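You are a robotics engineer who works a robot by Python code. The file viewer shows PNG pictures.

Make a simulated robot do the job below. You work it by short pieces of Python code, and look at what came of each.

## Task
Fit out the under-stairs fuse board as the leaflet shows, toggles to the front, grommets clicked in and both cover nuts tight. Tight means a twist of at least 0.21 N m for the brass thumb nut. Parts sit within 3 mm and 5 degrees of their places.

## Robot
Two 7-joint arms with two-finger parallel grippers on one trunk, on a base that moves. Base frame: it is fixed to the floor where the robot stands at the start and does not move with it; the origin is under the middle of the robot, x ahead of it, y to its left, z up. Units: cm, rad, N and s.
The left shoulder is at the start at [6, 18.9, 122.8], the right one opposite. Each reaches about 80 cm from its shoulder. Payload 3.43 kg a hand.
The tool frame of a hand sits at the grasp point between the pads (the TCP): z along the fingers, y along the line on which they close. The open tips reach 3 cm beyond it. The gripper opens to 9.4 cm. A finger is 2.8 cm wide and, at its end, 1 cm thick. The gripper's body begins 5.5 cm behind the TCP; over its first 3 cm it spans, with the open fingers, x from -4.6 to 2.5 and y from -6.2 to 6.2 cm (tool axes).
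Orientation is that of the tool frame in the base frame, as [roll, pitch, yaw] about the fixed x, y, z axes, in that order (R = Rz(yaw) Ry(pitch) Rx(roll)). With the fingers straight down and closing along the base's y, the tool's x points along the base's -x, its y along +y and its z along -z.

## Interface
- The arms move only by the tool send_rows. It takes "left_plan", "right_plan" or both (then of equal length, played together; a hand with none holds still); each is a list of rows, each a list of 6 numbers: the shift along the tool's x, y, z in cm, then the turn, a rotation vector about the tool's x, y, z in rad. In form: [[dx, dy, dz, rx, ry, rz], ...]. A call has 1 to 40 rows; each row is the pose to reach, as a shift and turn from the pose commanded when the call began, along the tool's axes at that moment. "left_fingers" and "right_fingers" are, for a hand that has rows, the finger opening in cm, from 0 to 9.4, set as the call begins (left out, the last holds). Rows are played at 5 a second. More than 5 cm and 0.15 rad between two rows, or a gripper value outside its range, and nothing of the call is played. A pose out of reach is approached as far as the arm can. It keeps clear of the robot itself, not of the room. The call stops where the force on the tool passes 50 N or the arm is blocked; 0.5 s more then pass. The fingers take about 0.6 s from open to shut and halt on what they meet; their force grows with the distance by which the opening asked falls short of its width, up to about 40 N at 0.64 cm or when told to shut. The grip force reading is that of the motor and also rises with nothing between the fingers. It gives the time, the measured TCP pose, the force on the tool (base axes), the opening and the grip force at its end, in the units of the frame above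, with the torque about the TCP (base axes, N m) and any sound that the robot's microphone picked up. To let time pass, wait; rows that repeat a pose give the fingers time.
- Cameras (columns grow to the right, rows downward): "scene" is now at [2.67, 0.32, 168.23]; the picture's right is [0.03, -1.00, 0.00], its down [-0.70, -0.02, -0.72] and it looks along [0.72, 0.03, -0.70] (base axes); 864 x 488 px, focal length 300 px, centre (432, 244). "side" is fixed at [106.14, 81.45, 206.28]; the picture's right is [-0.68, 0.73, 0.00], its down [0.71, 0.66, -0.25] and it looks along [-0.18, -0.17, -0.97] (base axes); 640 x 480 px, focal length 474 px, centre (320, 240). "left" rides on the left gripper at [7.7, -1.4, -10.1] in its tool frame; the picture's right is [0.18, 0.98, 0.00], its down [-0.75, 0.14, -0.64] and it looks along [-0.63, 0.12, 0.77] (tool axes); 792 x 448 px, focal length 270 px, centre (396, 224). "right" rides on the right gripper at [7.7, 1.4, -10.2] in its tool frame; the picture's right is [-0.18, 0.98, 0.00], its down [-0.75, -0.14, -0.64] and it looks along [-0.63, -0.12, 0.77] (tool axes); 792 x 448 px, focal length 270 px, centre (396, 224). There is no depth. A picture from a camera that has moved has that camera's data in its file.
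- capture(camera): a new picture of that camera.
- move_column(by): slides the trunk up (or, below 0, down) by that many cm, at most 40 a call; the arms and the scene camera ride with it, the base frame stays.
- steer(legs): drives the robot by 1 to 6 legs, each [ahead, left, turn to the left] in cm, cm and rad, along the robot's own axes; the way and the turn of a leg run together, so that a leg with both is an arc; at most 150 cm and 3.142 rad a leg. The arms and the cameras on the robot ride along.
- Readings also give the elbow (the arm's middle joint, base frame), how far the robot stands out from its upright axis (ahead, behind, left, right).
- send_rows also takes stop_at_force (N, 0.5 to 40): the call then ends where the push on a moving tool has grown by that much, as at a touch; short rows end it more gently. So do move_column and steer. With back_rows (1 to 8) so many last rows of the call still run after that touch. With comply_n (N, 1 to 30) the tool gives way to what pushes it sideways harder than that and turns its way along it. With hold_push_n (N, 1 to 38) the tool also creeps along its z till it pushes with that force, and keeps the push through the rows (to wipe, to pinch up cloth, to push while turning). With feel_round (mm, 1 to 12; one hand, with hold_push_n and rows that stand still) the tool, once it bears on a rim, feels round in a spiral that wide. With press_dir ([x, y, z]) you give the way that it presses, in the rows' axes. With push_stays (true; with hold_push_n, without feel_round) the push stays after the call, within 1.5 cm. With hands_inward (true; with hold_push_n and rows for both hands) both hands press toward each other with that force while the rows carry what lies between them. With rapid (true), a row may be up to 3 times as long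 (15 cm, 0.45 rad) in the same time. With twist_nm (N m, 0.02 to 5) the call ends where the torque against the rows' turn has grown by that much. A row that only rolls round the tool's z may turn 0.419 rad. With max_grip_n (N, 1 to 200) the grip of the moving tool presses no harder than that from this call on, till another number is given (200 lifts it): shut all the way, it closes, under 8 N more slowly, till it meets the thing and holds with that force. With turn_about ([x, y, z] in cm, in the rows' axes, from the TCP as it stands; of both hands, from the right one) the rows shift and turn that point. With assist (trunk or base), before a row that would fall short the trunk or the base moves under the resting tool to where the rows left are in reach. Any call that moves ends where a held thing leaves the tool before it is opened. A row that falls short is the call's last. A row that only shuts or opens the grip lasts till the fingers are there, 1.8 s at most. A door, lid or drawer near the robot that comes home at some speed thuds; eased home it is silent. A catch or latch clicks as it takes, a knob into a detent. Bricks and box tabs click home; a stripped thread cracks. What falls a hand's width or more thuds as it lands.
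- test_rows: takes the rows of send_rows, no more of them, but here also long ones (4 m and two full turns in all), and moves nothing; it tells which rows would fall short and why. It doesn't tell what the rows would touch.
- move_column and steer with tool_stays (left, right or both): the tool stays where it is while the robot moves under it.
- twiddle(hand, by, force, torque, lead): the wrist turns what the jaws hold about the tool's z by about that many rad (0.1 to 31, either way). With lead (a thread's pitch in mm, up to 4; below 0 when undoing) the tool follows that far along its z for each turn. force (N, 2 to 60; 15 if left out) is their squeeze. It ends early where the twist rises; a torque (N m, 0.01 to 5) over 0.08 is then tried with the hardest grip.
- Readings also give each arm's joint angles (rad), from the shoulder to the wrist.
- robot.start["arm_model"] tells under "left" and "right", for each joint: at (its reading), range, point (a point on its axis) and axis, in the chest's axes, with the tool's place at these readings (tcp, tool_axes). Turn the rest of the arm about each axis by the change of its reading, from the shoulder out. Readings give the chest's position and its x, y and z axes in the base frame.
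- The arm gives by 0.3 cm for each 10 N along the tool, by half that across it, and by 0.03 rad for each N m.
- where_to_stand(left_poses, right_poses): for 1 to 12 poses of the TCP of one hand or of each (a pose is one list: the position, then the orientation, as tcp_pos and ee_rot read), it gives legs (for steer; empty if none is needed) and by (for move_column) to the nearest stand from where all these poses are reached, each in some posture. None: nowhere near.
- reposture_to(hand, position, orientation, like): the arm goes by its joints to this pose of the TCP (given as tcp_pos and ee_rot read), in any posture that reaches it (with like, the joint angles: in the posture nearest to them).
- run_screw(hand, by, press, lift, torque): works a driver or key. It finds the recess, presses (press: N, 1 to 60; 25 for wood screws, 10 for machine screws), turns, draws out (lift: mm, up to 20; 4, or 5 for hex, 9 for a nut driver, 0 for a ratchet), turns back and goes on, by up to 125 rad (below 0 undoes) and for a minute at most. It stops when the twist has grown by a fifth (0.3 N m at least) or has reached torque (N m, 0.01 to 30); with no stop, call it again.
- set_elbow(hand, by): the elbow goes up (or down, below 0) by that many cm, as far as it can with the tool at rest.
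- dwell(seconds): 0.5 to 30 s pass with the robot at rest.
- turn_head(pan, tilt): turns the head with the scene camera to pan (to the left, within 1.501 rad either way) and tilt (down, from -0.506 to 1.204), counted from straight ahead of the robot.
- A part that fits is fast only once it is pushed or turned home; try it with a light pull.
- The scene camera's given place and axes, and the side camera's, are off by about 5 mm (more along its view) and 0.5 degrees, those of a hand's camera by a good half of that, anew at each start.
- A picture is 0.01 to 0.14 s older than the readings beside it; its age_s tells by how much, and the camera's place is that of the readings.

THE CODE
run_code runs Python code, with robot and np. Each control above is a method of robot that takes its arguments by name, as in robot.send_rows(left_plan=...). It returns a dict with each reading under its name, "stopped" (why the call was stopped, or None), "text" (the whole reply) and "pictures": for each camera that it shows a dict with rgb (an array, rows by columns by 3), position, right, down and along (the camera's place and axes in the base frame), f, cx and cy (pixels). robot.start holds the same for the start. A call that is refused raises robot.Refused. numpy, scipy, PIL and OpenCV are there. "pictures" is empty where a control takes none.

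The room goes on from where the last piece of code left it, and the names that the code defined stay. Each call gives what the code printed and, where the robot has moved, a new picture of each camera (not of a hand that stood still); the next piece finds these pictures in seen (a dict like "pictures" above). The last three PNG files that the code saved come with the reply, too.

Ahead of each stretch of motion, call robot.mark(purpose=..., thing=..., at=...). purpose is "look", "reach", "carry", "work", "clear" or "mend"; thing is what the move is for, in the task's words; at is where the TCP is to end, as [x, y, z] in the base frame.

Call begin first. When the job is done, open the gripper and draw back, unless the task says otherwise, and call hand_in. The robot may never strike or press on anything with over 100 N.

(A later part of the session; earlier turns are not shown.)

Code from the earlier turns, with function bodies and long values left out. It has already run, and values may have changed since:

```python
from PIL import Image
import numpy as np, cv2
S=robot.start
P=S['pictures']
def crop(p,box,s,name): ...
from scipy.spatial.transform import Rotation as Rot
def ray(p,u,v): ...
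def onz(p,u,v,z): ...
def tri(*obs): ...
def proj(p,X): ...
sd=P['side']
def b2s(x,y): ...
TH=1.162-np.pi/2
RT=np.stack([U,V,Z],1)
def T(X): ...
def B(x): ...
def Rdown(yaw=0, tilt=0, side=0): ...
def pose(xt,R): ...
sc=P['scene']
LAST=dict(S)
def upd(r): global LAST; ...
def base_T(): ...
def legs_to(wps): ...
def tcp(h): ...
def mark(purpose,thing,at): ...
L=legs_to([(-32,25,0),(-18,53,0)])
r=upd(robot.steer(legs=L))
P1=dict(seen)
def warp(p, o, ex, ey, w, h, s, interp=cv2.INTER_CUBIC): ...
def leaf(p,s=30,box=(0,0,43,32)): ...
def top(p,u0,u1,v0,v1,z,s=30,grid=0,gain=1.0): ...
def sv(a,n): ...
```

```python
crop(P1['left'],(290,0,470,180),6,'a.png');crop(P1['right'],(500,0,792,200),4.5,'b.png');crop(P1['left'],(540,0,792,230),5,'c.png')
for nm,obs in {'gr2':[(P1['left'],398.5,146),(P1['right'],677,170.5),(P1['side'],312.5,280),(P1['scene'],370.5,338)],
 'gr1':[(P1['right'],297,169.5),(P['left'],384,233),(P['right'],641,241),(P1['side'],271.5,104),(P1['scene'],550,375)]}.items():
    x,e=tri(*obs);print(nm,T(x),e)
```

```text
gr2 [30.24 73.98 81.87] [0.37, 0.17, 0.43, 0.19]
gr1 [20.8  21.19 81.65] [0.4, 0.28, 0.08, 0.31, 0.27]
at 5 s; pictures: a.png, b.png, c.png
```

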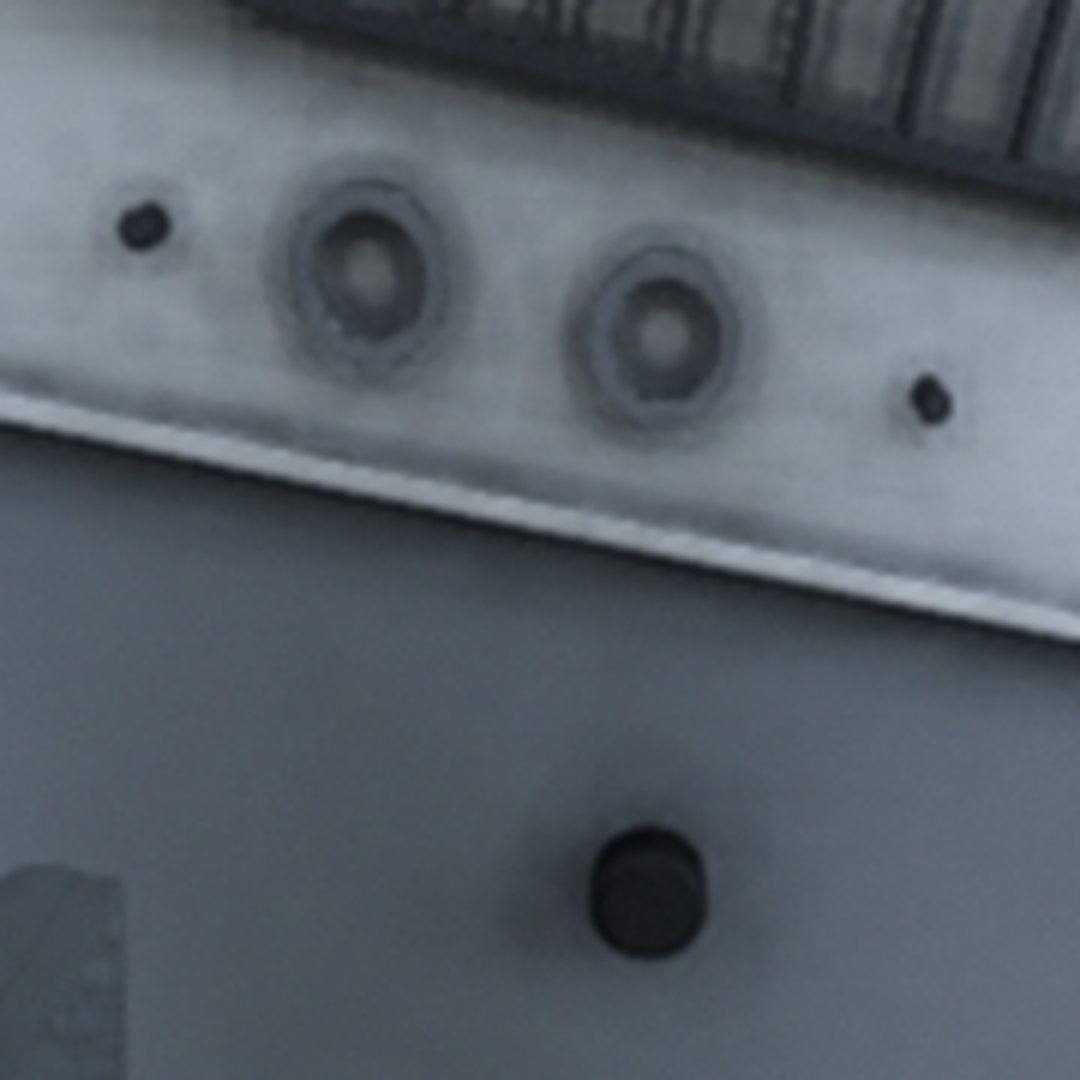

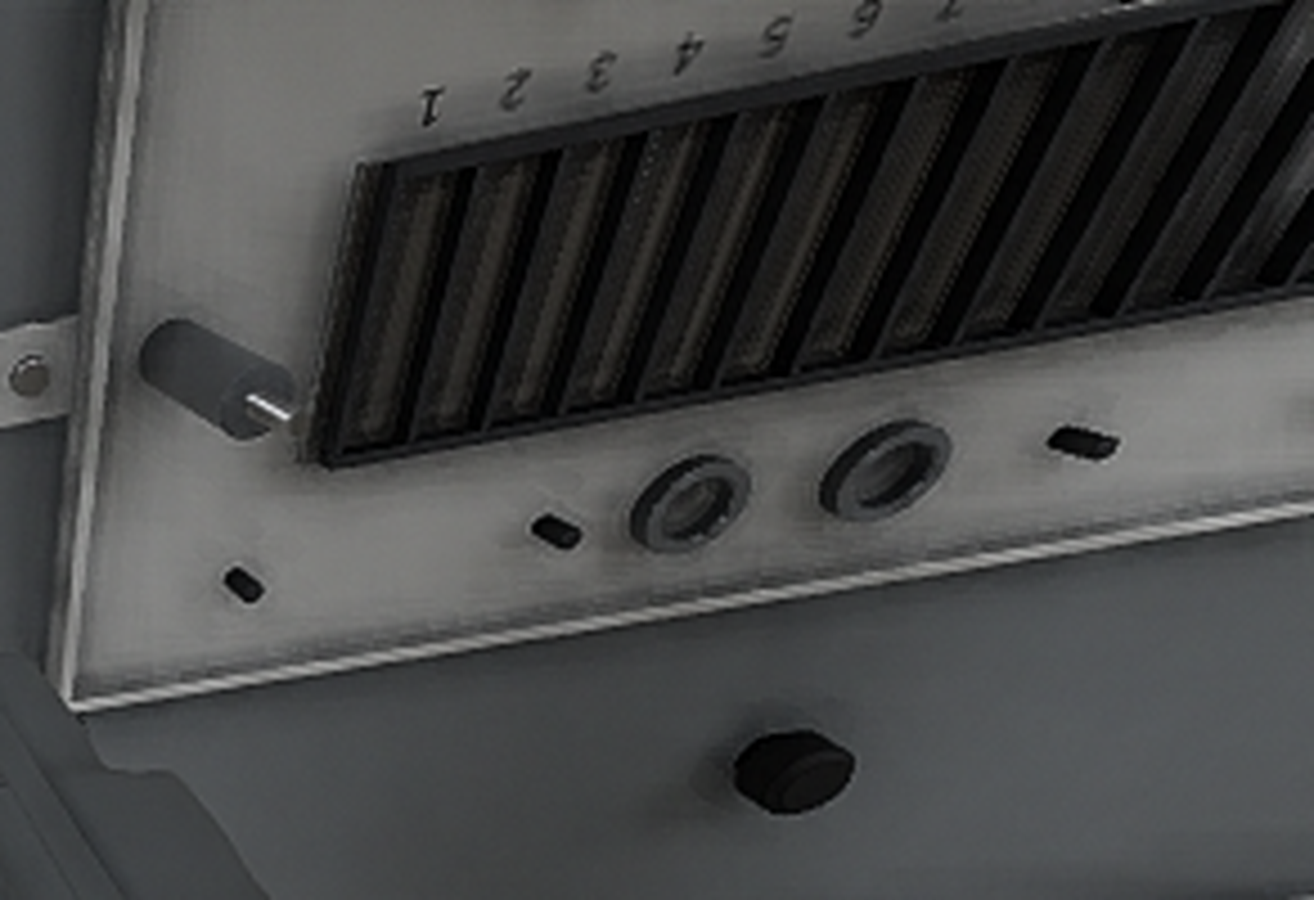

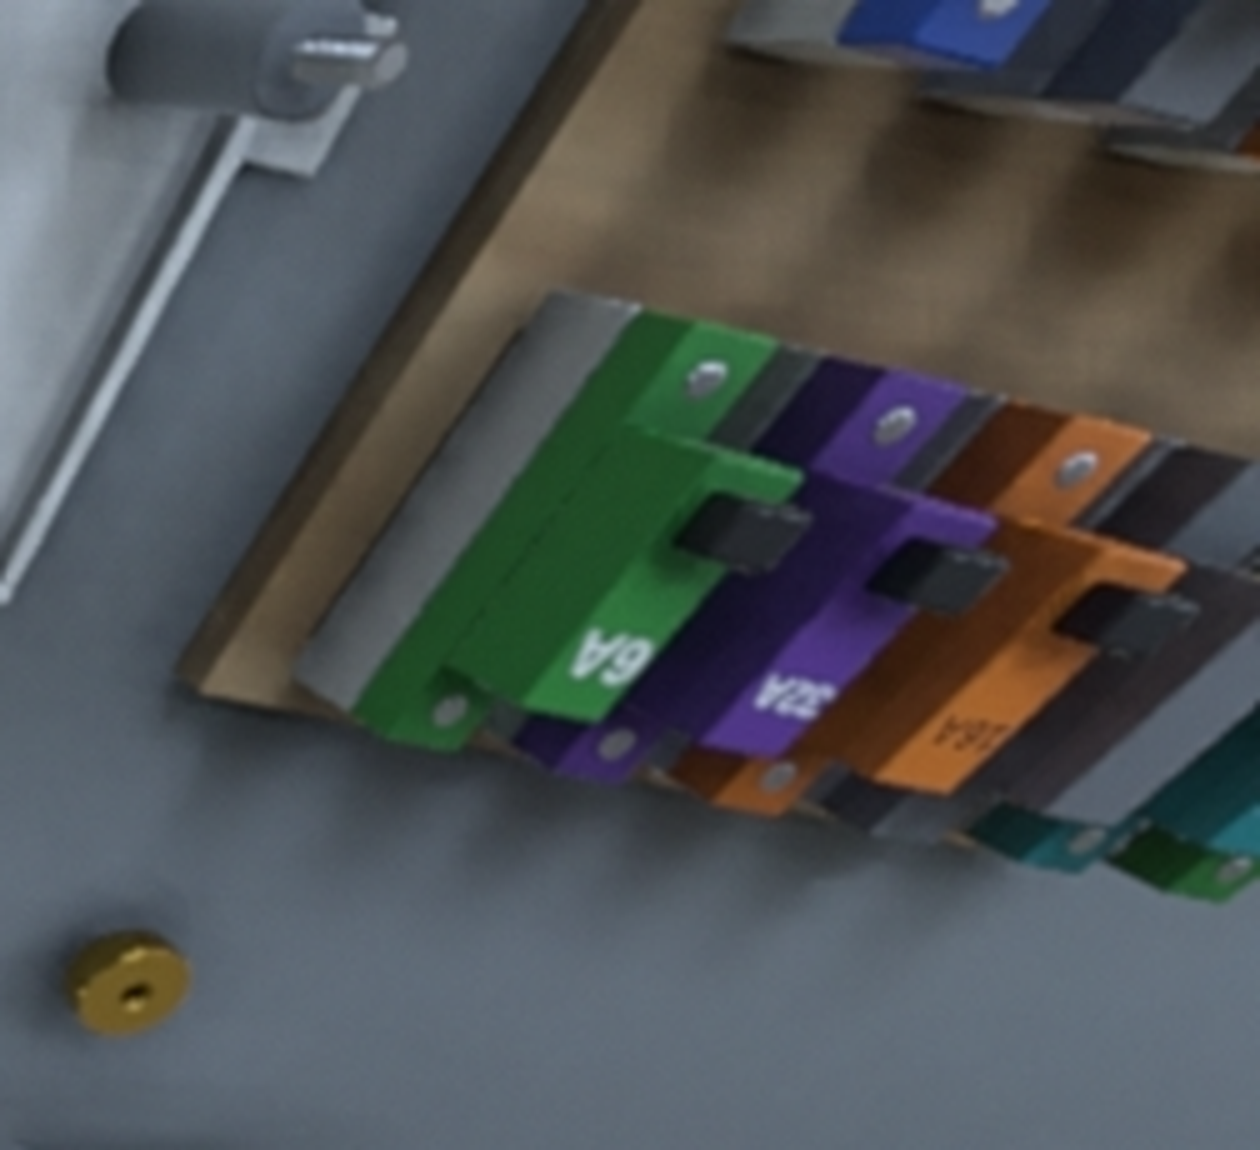

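```python
from scipy.spatial.transform import Slerp
R0=np.diag([-1.,1,-1])
def Rd(yaw=0,tilt=0,side=0):
    # table frame. tilt>0: fingers lean away from the robot (+u)
    return Rot.from_euler('z',yaw).as_matrix()@Rot.from_euler('y',-tilt).as_matrix()@Rot.from_euler('x',side).as_matrix()@R0
def dense(p0,Ra,wps,rnd=3.0):
    Ps=[np.array(p0,float)]+[np.array(w[0],float) for w in wps]
    Rs=[Ra]
    for w in wps: Rs.append(Rs[-1] if (len(w)<2 or w[1] is None) else w[1])
    n=len(Ps); seg=[]
    for i in range(n-1):
        ang=Rot.from_matrix(Rs[i].T@Rs[i+1]).magnitude()
        seg.append(max(np.linalg.norm(Ps[i+1]-Ps[i]),ang*33,1e-4))
    cum=np.r_[0,np.cumsum(seg)]; Ps=np.array(Ps); sl=Slerp(cum,Rot.from_matrix(Rs))
    s=np.linspace(0,cum[-1],600)
    lin=lambda t: np.stack([np.interp(t,cum,Ps[:,k]) for k in range(3)],-1)
    X=lin(s)
    for i in range(1,n-1):
        r=min(rnd,seg[i-1]/2,seg[i]/2); m=(s>cum[i]-r)&(s<cum[i]+r); t=((s[m]-cum[i]+r)/(2*r))[:,None]
        X[m]=(1-t)**2*lin(cum[i]-r)+2*t*(1-t)*Ps[i]+t*t*lin(cum[i]+r)
    return s,X,sl
def ease(t,a=0.25):
    t=np.asarray(t,float); v=1/(1-a)
    return np.where(t<a,v*t*t/(2*a),np.where(t>1-a,1-v*(1-t)**2/(2*a),v*(t-a/2)))
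def plan(W,step=4.5,n=None,rnd=3.0,a=0.25,hold=0):
    D={h:dense(*tcp(h),w,rnd) for h,w in W.items()}
    if n is None: n=max(1,int(np.ceil(max(d[0][-1] for d in D.values())/(1-a)/step)))
    out={}
    for h,(s,X,sl) in D.items():
        p0,Ra=tcp(h); t=np.arange(1,n+1)/n
        q=np.clip((ease(t,a) if a>0 else t)*s[-1],0,s[-1])
        Xs=np.stack([np.interp(q,s,X[:,k]) for k in range(3)],-1); Rs=sl(q).as_matrix()
        rows=[list(map(float,np.r_[Ra.T@(x-p0),Rot.from_matrix(Ra.T@R).as_rotvec()])) for x,R in zip(Xs,Rs)]
        out[h+'_plan']=rows+[rows[-1]]*hold
    return out
VIEWS=[]
def keep(r,tag=''):
    for c,p in r.get('pictures',{}).items():
        p=dict(p);p['cam']=c;p['tag']=tag;p['time']=r.get('time')
        if c in('left','right'):
            p['tp'],p['tR']=tcp(c);p['w']=LAST[c+'_width']
        VIEWS.append(p);CUR[c]=p
CUR={}
def rep(r,hands=('left','right')):
    print('t',r['time'],'stopped:',r['stopped'])
    for l in r['text'].split('\n'):
        if not l.startswith(('time','left_','right_','trunk travel','robot x','stands out','chest','head pan')): print('  >',l)
    for h in hands:
        p,R=tcp(h); e=Rot.from_matrix(R@R0).as_euler('xyz')
        print(h,'p',p,'rpy',np.round(e,3).tolist(),'F',np.array(LAST[h+'_contact_force'])@RT,'M',np.array(LAST[h+'_wrist_torque'])@RT,'w',LAST[h+'_width'],'g',LAST[h+'_finger_force'],'elb',T(LAST[h+'_elbow']))
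def go(W,f={},step=4.5,n=None,rnd=3.0,a=0.25,hold=0,tag='',**kw):
    pl=plan(W,step,n,rnd,a,hold)
    for h,x in f.items(): pl[h+'_fingers']=float(x)
    r=upd(robot.send_rows(**pl,**kw)); keep(r,tag); rep(r,list(W)); return r
def test(W,**k):
    r=robot.test_rows(**plan(W,**k)); print(r['text']); return r
# keep the views so far
_L=LAST; LAST=dict(S); keep(S,'start'); LAST=_L; keep({'pictures':P1,'time':4.7},'standA')
for v in VIEWS:
    if 'tp' in v: print(v['cam'],v['tR'].T@(T(v['position'])-v['tp']),[np.round(v['tR'].T@RT.T@v[k],4).tolist() for k in('right','down','along')])
Rl=Rd(0,0.63); cam=np.array([16,20,107.5]); pl_=cam-Rl@np.array([7.7,1.4,-10.2]);print(pl_)
Wl={'right':[(pl_,Rl)],'left':[([29.5,74,90],Rd())]}
test(Wl)
```

```text
right [  7.84   1.41 -10.11] [[-0.1841, 0.9829, -0.0002], [-0.753, -0.1411, -0.6426], [-0.6317, -0.1182, 0.7661]]
left [  7.91  -1.46 -10.24] [[0.1819, 0.9833, 0.0004], [-0.7546, 0.1398, -0.6412], [-0.6305, 0.1163, 0.7674]]
right [  7.74   1.33 -10.16] [[-0.1837, 0.983, 0.0024], [-0.7544, -0.1393, -0.6416], [-0.6302, -0.1197, 0.7671]]
left [  7.83  -1.45 -10.28] [[0.1832, 0.9831, 0.0001], [-0.7528, 0.1403, -0.6431], [-0.6322, 0.1177, 0.7658]]
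[ 28.23  18.6  103.79]
every row is in reach
at 5 s; pictures: scene, side
```

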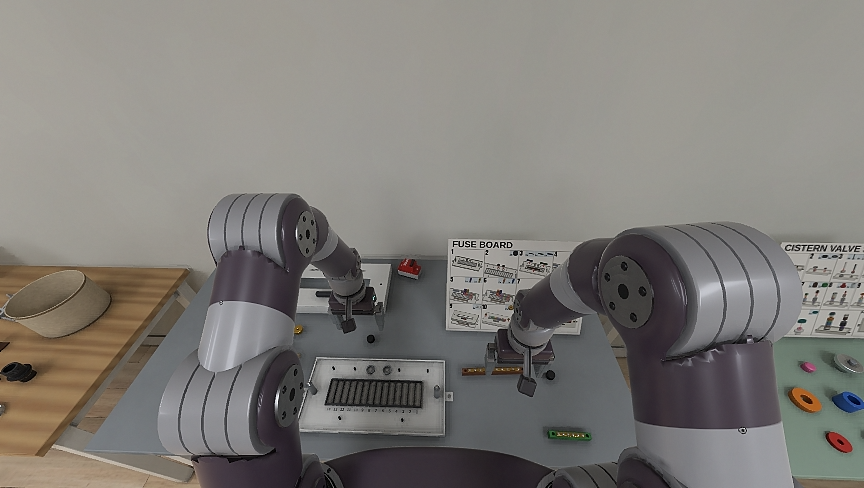

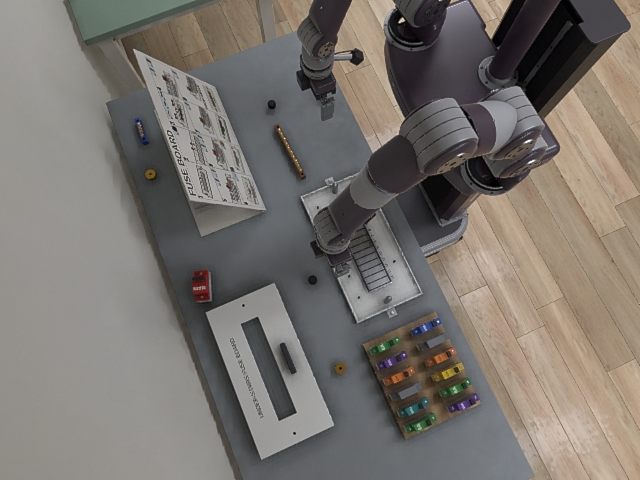

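```python
mark('reach','grommet',pl_)
r=go(Wl,{'left':4.5},tag='look1')
sv(leaf(CUR['right'],45,(17,0,43,32)),'a.png')
crop(CUR['left'],(250,0,550,280),4,'b.png')
```

```text
t 7.4 stopped: None
  > left joints allow a turn about the tool's z of: [2.967, -2.967]
  > right joints allow a turn about the tool's z of: [5.76, -0.524]
right p [ 28.22  18.74 104.1 ] rpy [-0.007, -0.632, 0.003] F [-0.46 -0.96  0.4 ] M [ 0.03 -0.03  0.  ] w 9.38 g 0.0 elb [ -1.08  28.2  139.63]
left p [29.58 74.21 90.08] rpy [-0.0, -0.001, 0.006] F [ 0.46  0.2  -0.1 ] M [ 0.03 -0.03  0.  ] w 4.51 g 0.1 elb [ 16.21  73.51 134.7 ]
at 7 s; pictures: scene, right, left, side, a.png, b.png
```

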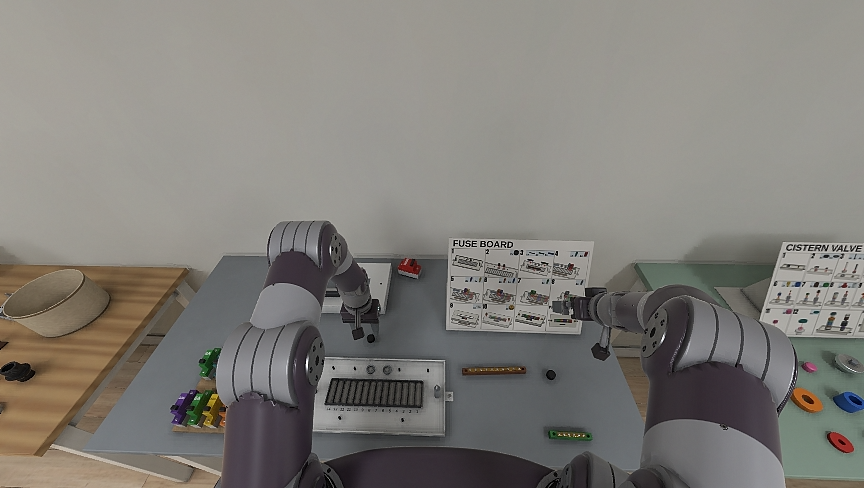

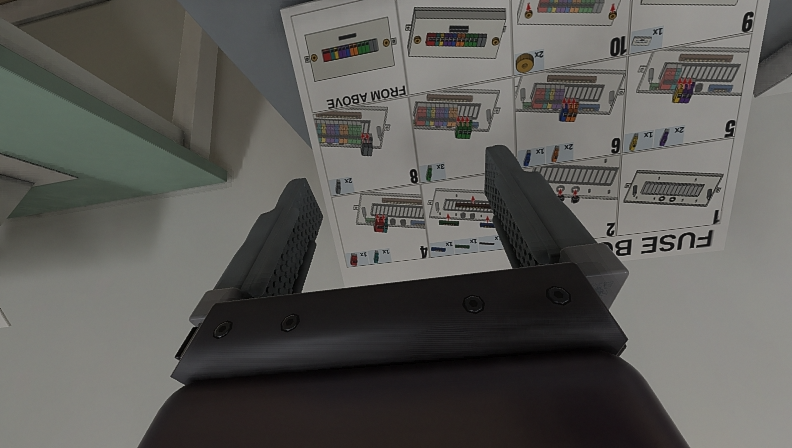

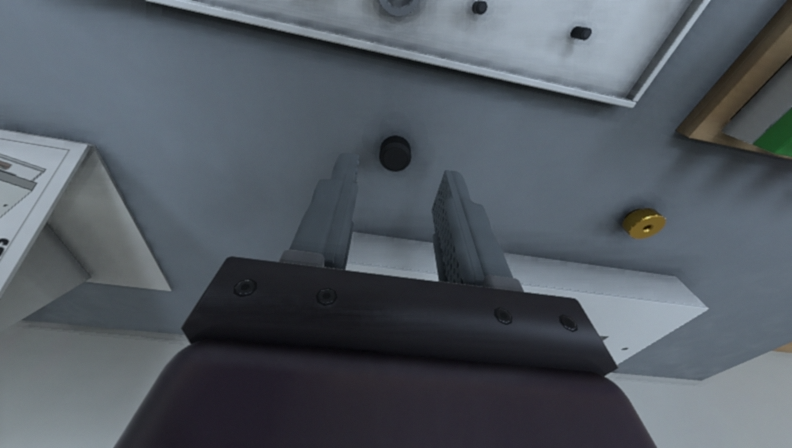

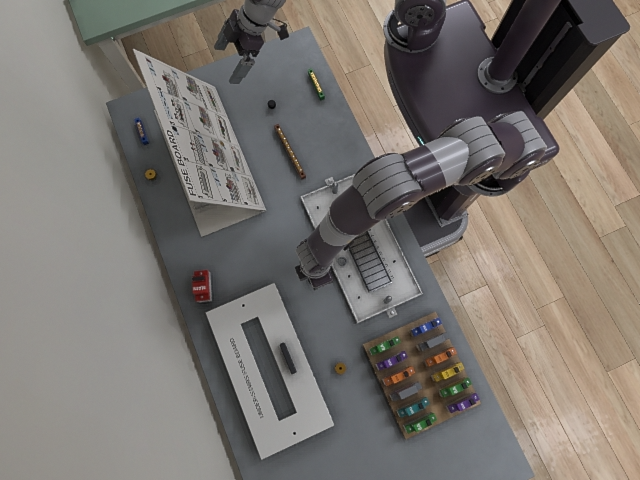

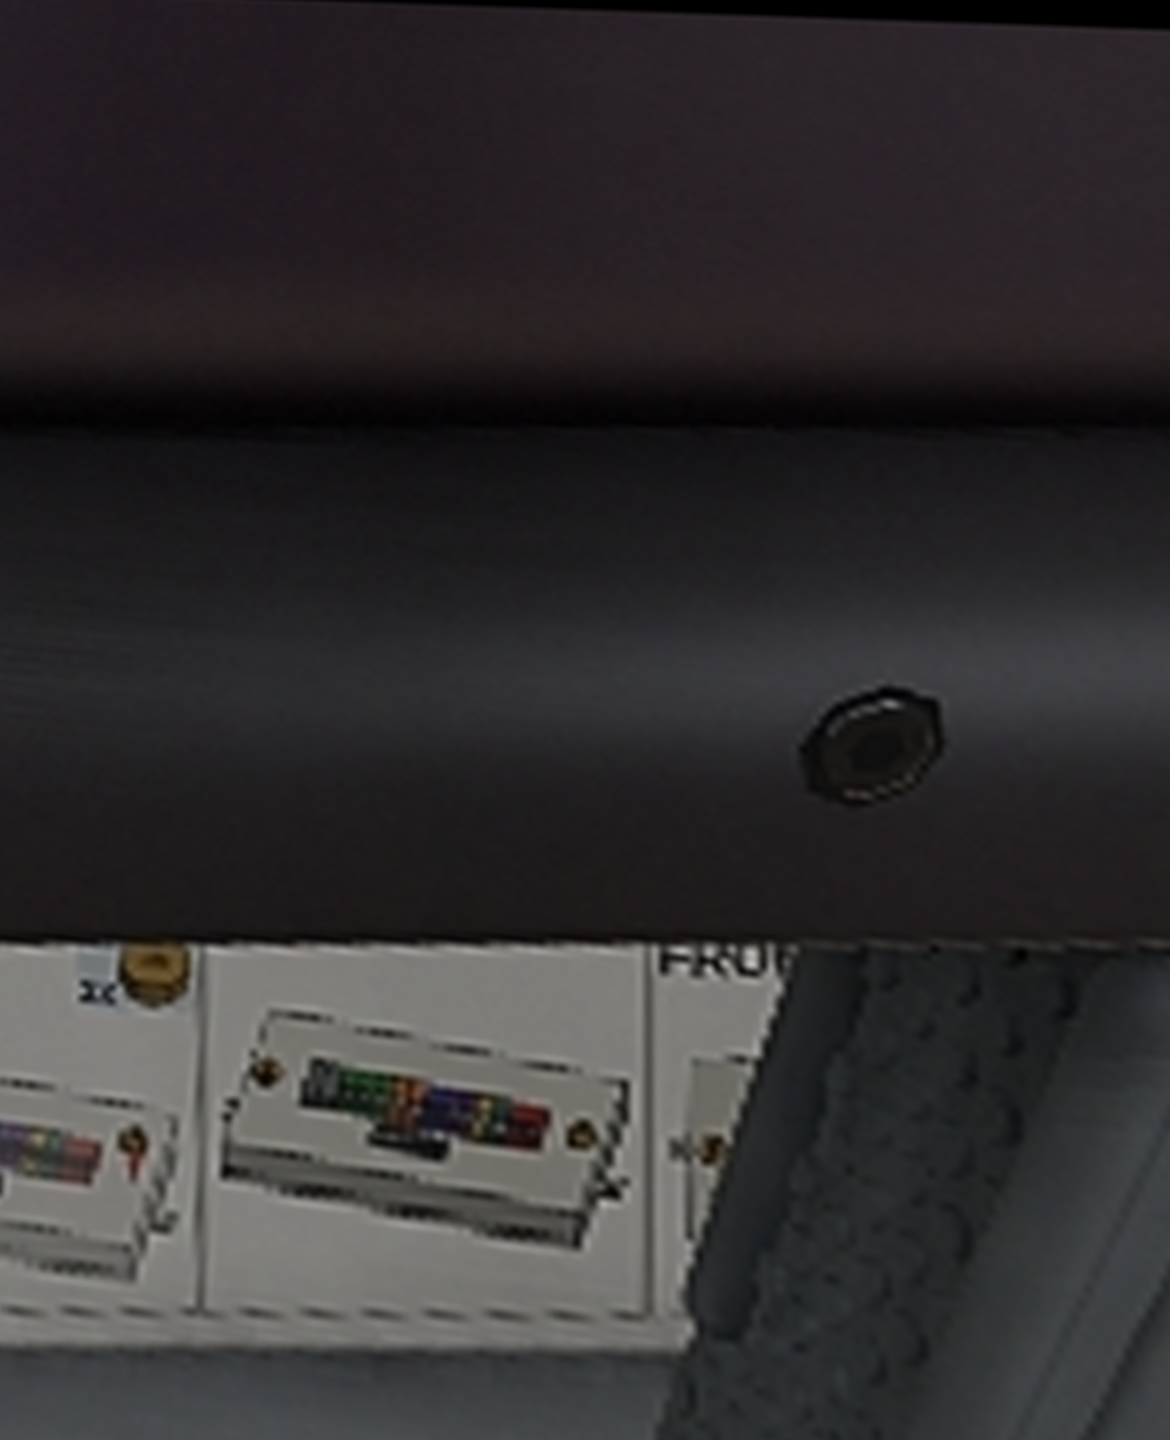

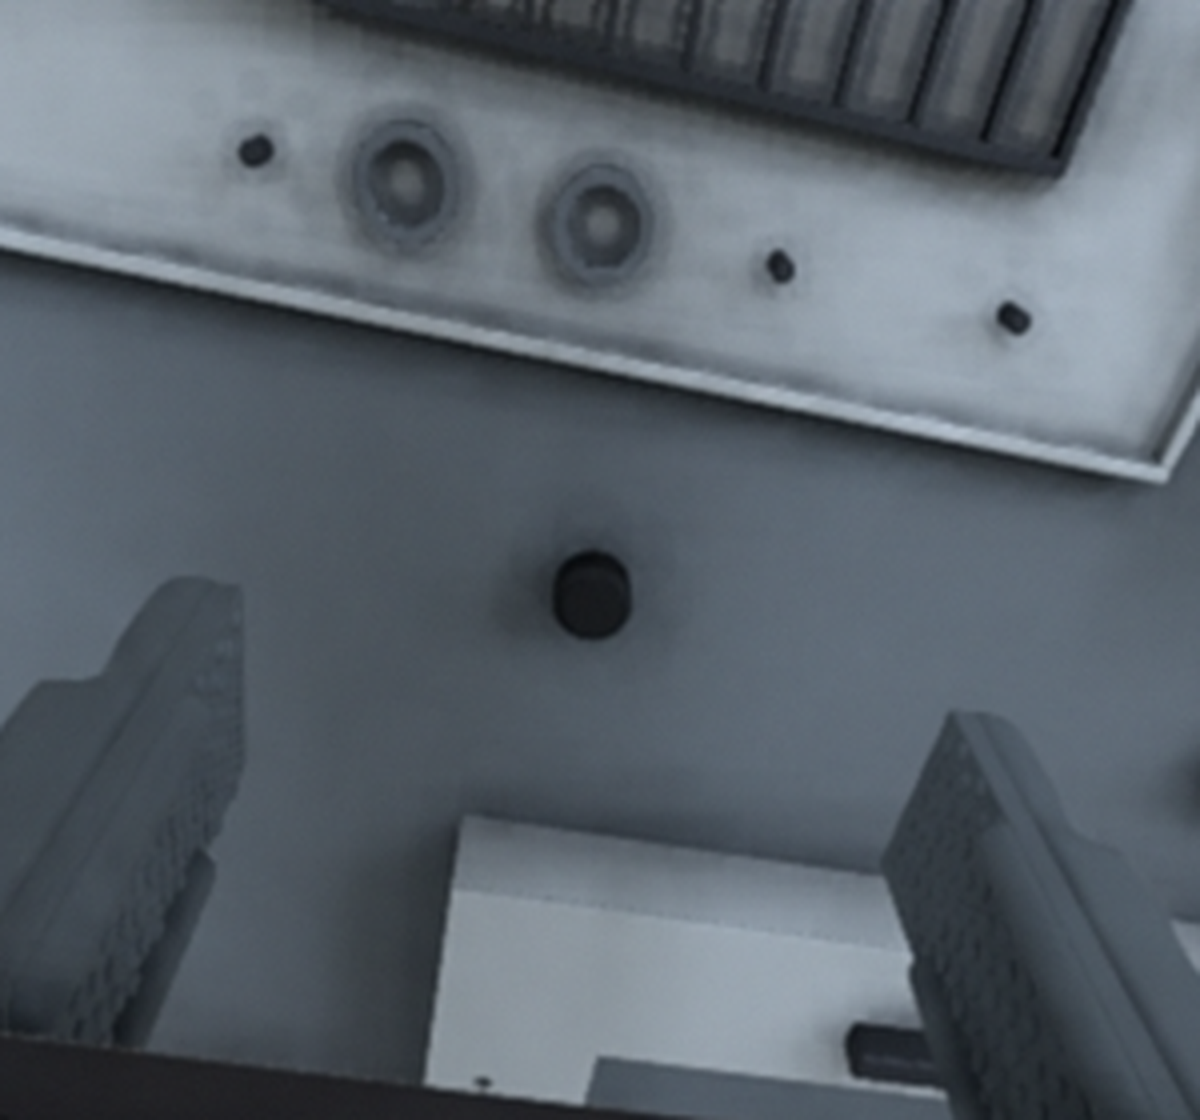

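```python
def snap(cams,tag=''):
    for c in cams:
        r=robot.capture(camera=c); upd({k:v for k,v in r.items() if k not in('text','stopped')}); keep(r,tag)
def go(W,f={},step=4.5,n=None,rnd=3.0,a=0.25,hold=0,tag='',pic=True,**kw):
    pl=plan(W,step,n,rnd,a,hold)
    for h,x in f.items(): pl[h+'_fingers']=float(x)
    r=upd(robot.send_rows(**pl,**kw)); rep(r,list(W))
    if pic: snap(list(W),tag)
    return r
snap(['left','right','scene','side'],'look1')
sv(leaf(CUR['right'],50,(20,0,43,16)),'a.png');sv(leaf(CUR['right'],50,(20,12,43,32)),'b.png');sv(leaf(CUR['right'],50,(0,2,23,24)),'c.png')
for v in VIEWS:
    if 'tp' in v: print(v['cam'],v['tR'].T@(T(v['position'])-v['tp']),[np.round(v['tR'].T@RT.T@v[k],4).tolist() for k in('right','down','along')])
print(LAST['time'],tcp('left')[0],tcp('right')[0])
```

```text
right [  7.84   1.41 -10.11] [[-0.1841, 0.9829, -0.0002], [-0.753, -0.1411, -0.6426], [-0.6317, -0.1182, 0.7661]]
left [  7.91  -1.46 -10.24] [[0.1819, 0.9833, 0.0004], [-0.7546, 0.1398, -0.6412], [-0.6305, 0.1163, 0.7674]]
right [  7.74   1.33 -10.16] [[-0.1837, 0.983, 0.0024], [-0.7544, -0.1393, -0.6416], [-0.6302, -0.1197, 0.7671]]
left [  7.83  -1.45 -10.28] [[0.1832, 0.9831, 0.0001], [-0.7528, 0.1403, -0.6431], [-0.6322, 0.1177, 0.7658]]
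left [  7.68  -1.62 -10.44] [[0.1836, 0.9831, 0.0008], [-0.753, 0.1411, -0.6426], [-0.6319, 0.1172, 0.7662]]
right [  7.84   1.34 -10.24] [[-0.183, 0.9831, 0.0004], [-0.7552, -0.1403, -0.6403], [-0.6293, -0.1175, 0.7682]]
7.4 [29.58 74.21 90.08] [ 28.22  18.74 104.1 ]
at 7 s; pictures: a.png, b.png, c.png
```

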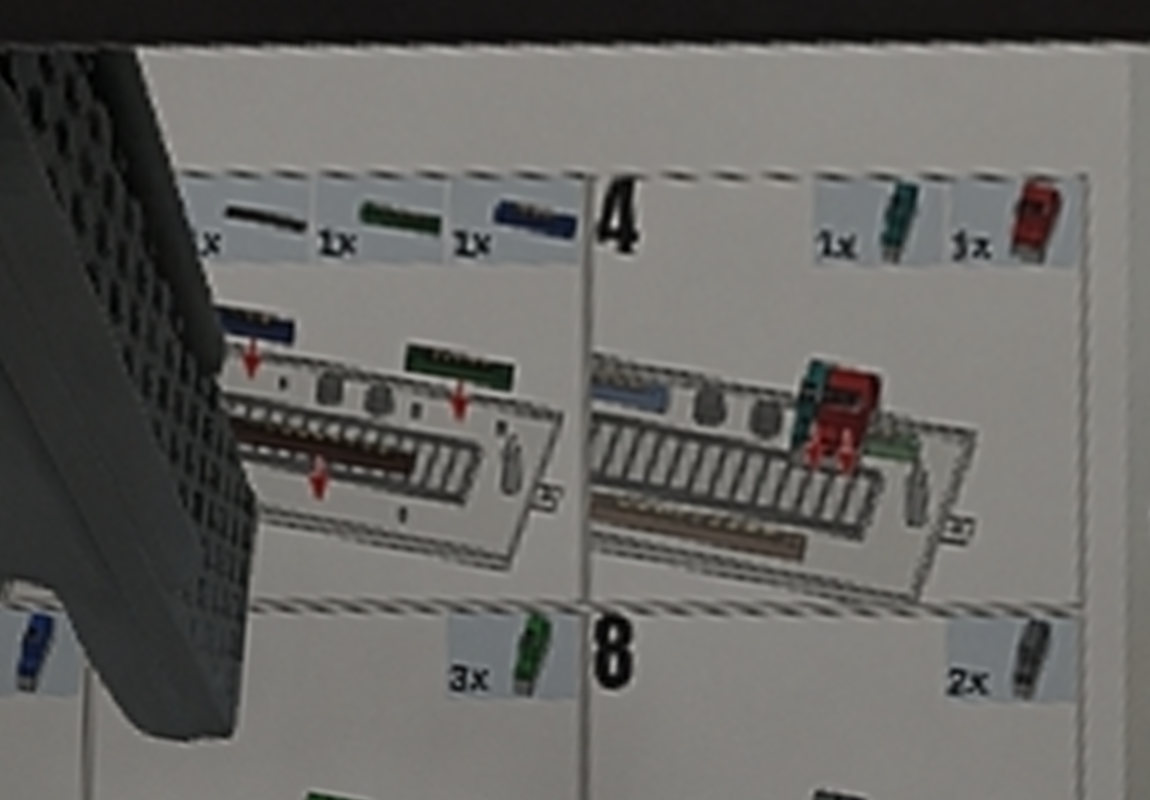

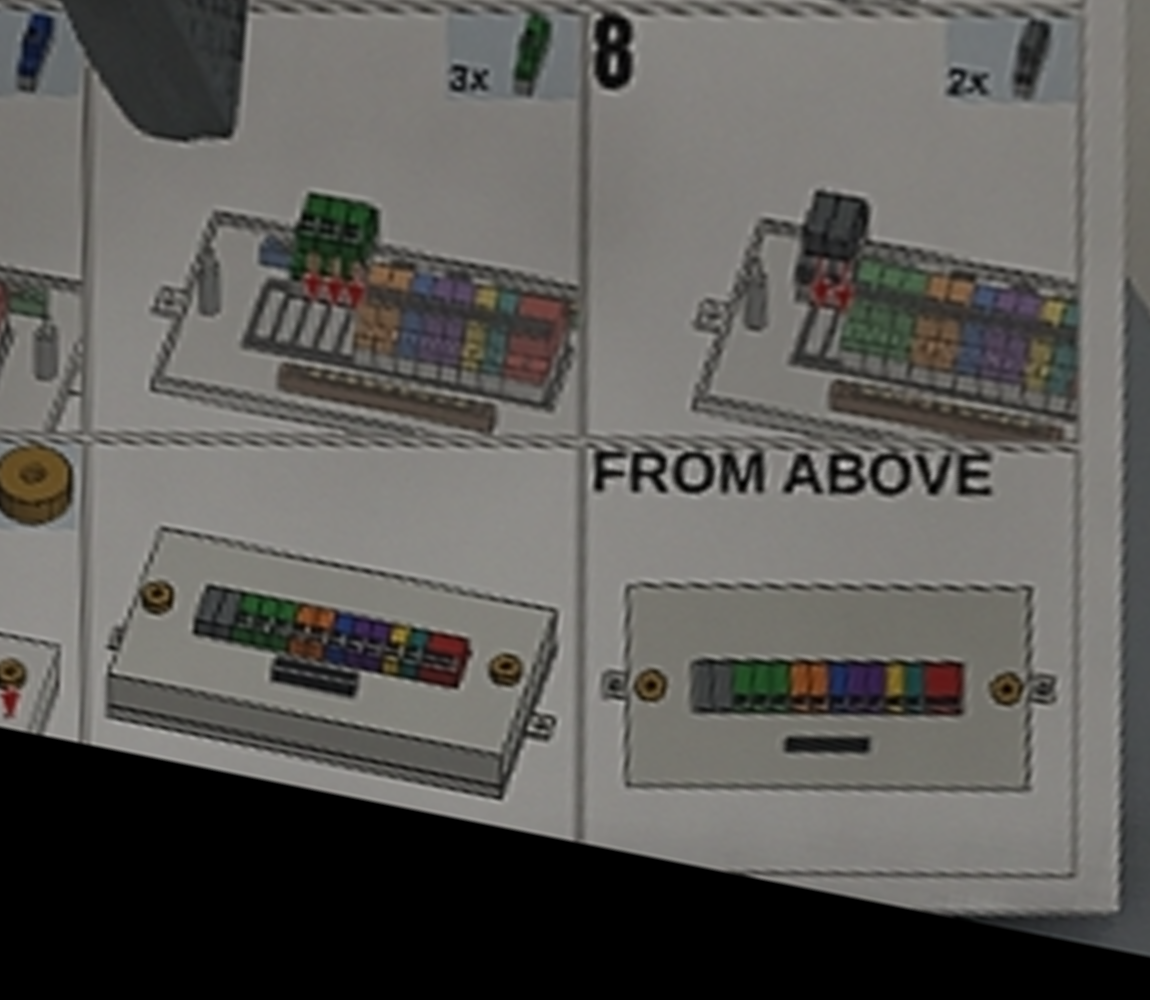

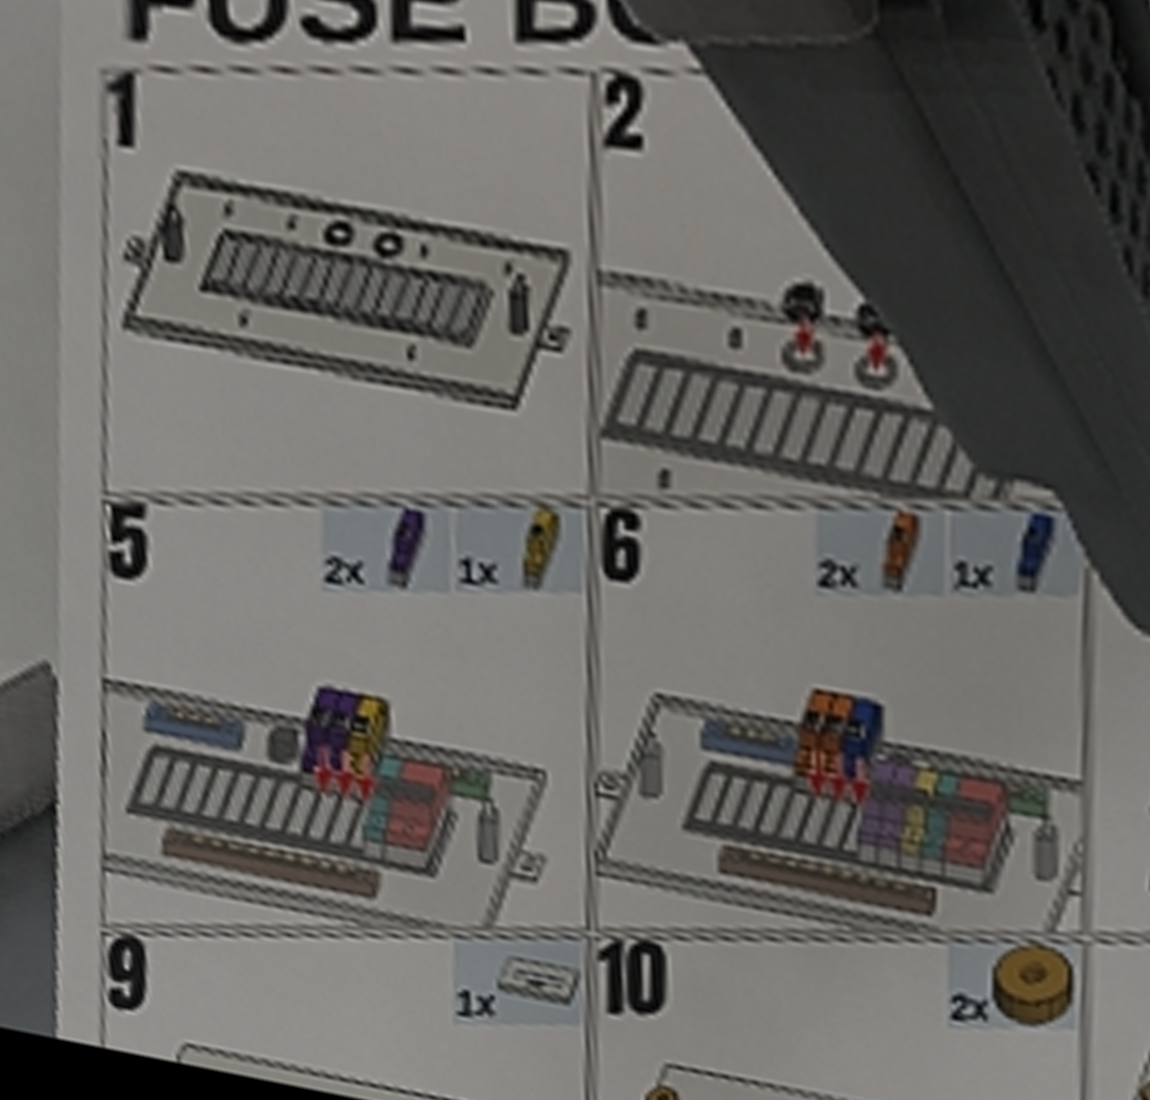

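```python
def zoom(p,cx,cy,w,h,s,gain=1.0,gam=1.0,tick=10,pts=None):
    x0,y0=int(cx-w/2),int(cy-h/2)
    M=np.array([[s,0,-x0*s+(s-1)/2],[0,s,-y0*s+(s-1)/2]],float)
    im=cv2.warpAffine(p['rgb'],M,(int(w*s),int(h*s)),flags=cv2.INTER_CUBIC)
    im=np.clip(255*(im/255.*gain)**gam,0,255).astype(np.uint8).copy()
    for x in range(int(np.ceil(x0/tick)*tick),x0+w,tick):
        X=int((x-x0)*s);cv2.line(im,(X,0),(X,8),(255,255,0),1);cv2.putText(im,str(x),(X+2,18),0,0.4,(255,60,60),1)
    for y in range(int(np.ceil(y0/tick)*tick),y0+h,tick):
        Y=int((y-y0)*s);cv2.line(im,(0,Y),(8,Y),(255,255,0),1);cv2.putText(im,str(y),(10,Y+4),0,0.4,(255,60,60),1)
    if pts is not None:
        for q in np.reshape(pts,(-1,2)): cv2.circle(im,(int(round((q[0]-x0)*s)),int(round((q[1]-y0)*s))),1,(0,255,0),-1)
    return im
def tile(ims,nc):
    H=max(i.shape[0] for i in ims);Wd=max(i.shape[1] for i in ims);nr=-(-len(ims)//nc)
    o=np.zeros((nr*(H+4),nc*(Wd+4),3),np.uint8)
    for k,i in enumerate(ims): o[k//nc*(H+4):k//nc*(H+4)+i.shape[0],k%nc*(Wd+4):k%nc*(Wd+4)+i.shape[1]]=i
    return o
def VW(c,t): return [v for v in VIEWS if v['cam']==c and v['tag']==t][-1]
LA,LB,RA=VW('left','standA'),VW('left','look1'),VW('right','standA')
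sv(tile([zoom(LB,396,153,50,50,10,1.5,0.6),zoom(LA,398,148,50,50,10,1.5,0.6),zoom(RA,677,171,50,50,10,1.5,0.6),zoom(RA,297,170,50,50,10,1.5,.6),zoom(VW('right','start'),641,241,50,50,10,1.5,.6),zoom(VW('left','start'),384,234,50,50,10,1.5,.6)],3),'a.png')
sv(tile([top(LA,17,34,55,92,81.2,40,2,1.3),top(RA,17,34,55,92,81.2,40,2,1.5)],1),'b.png')
sv(tile([top(LB,17,34,55,92,81.2,40,2,1.3),top(CUR['side'],17,34,55,92,81.2,40,2,1.)],1),'c.png')
```

```text
at 7 s; pictures: a.png, b.png, c.png
```

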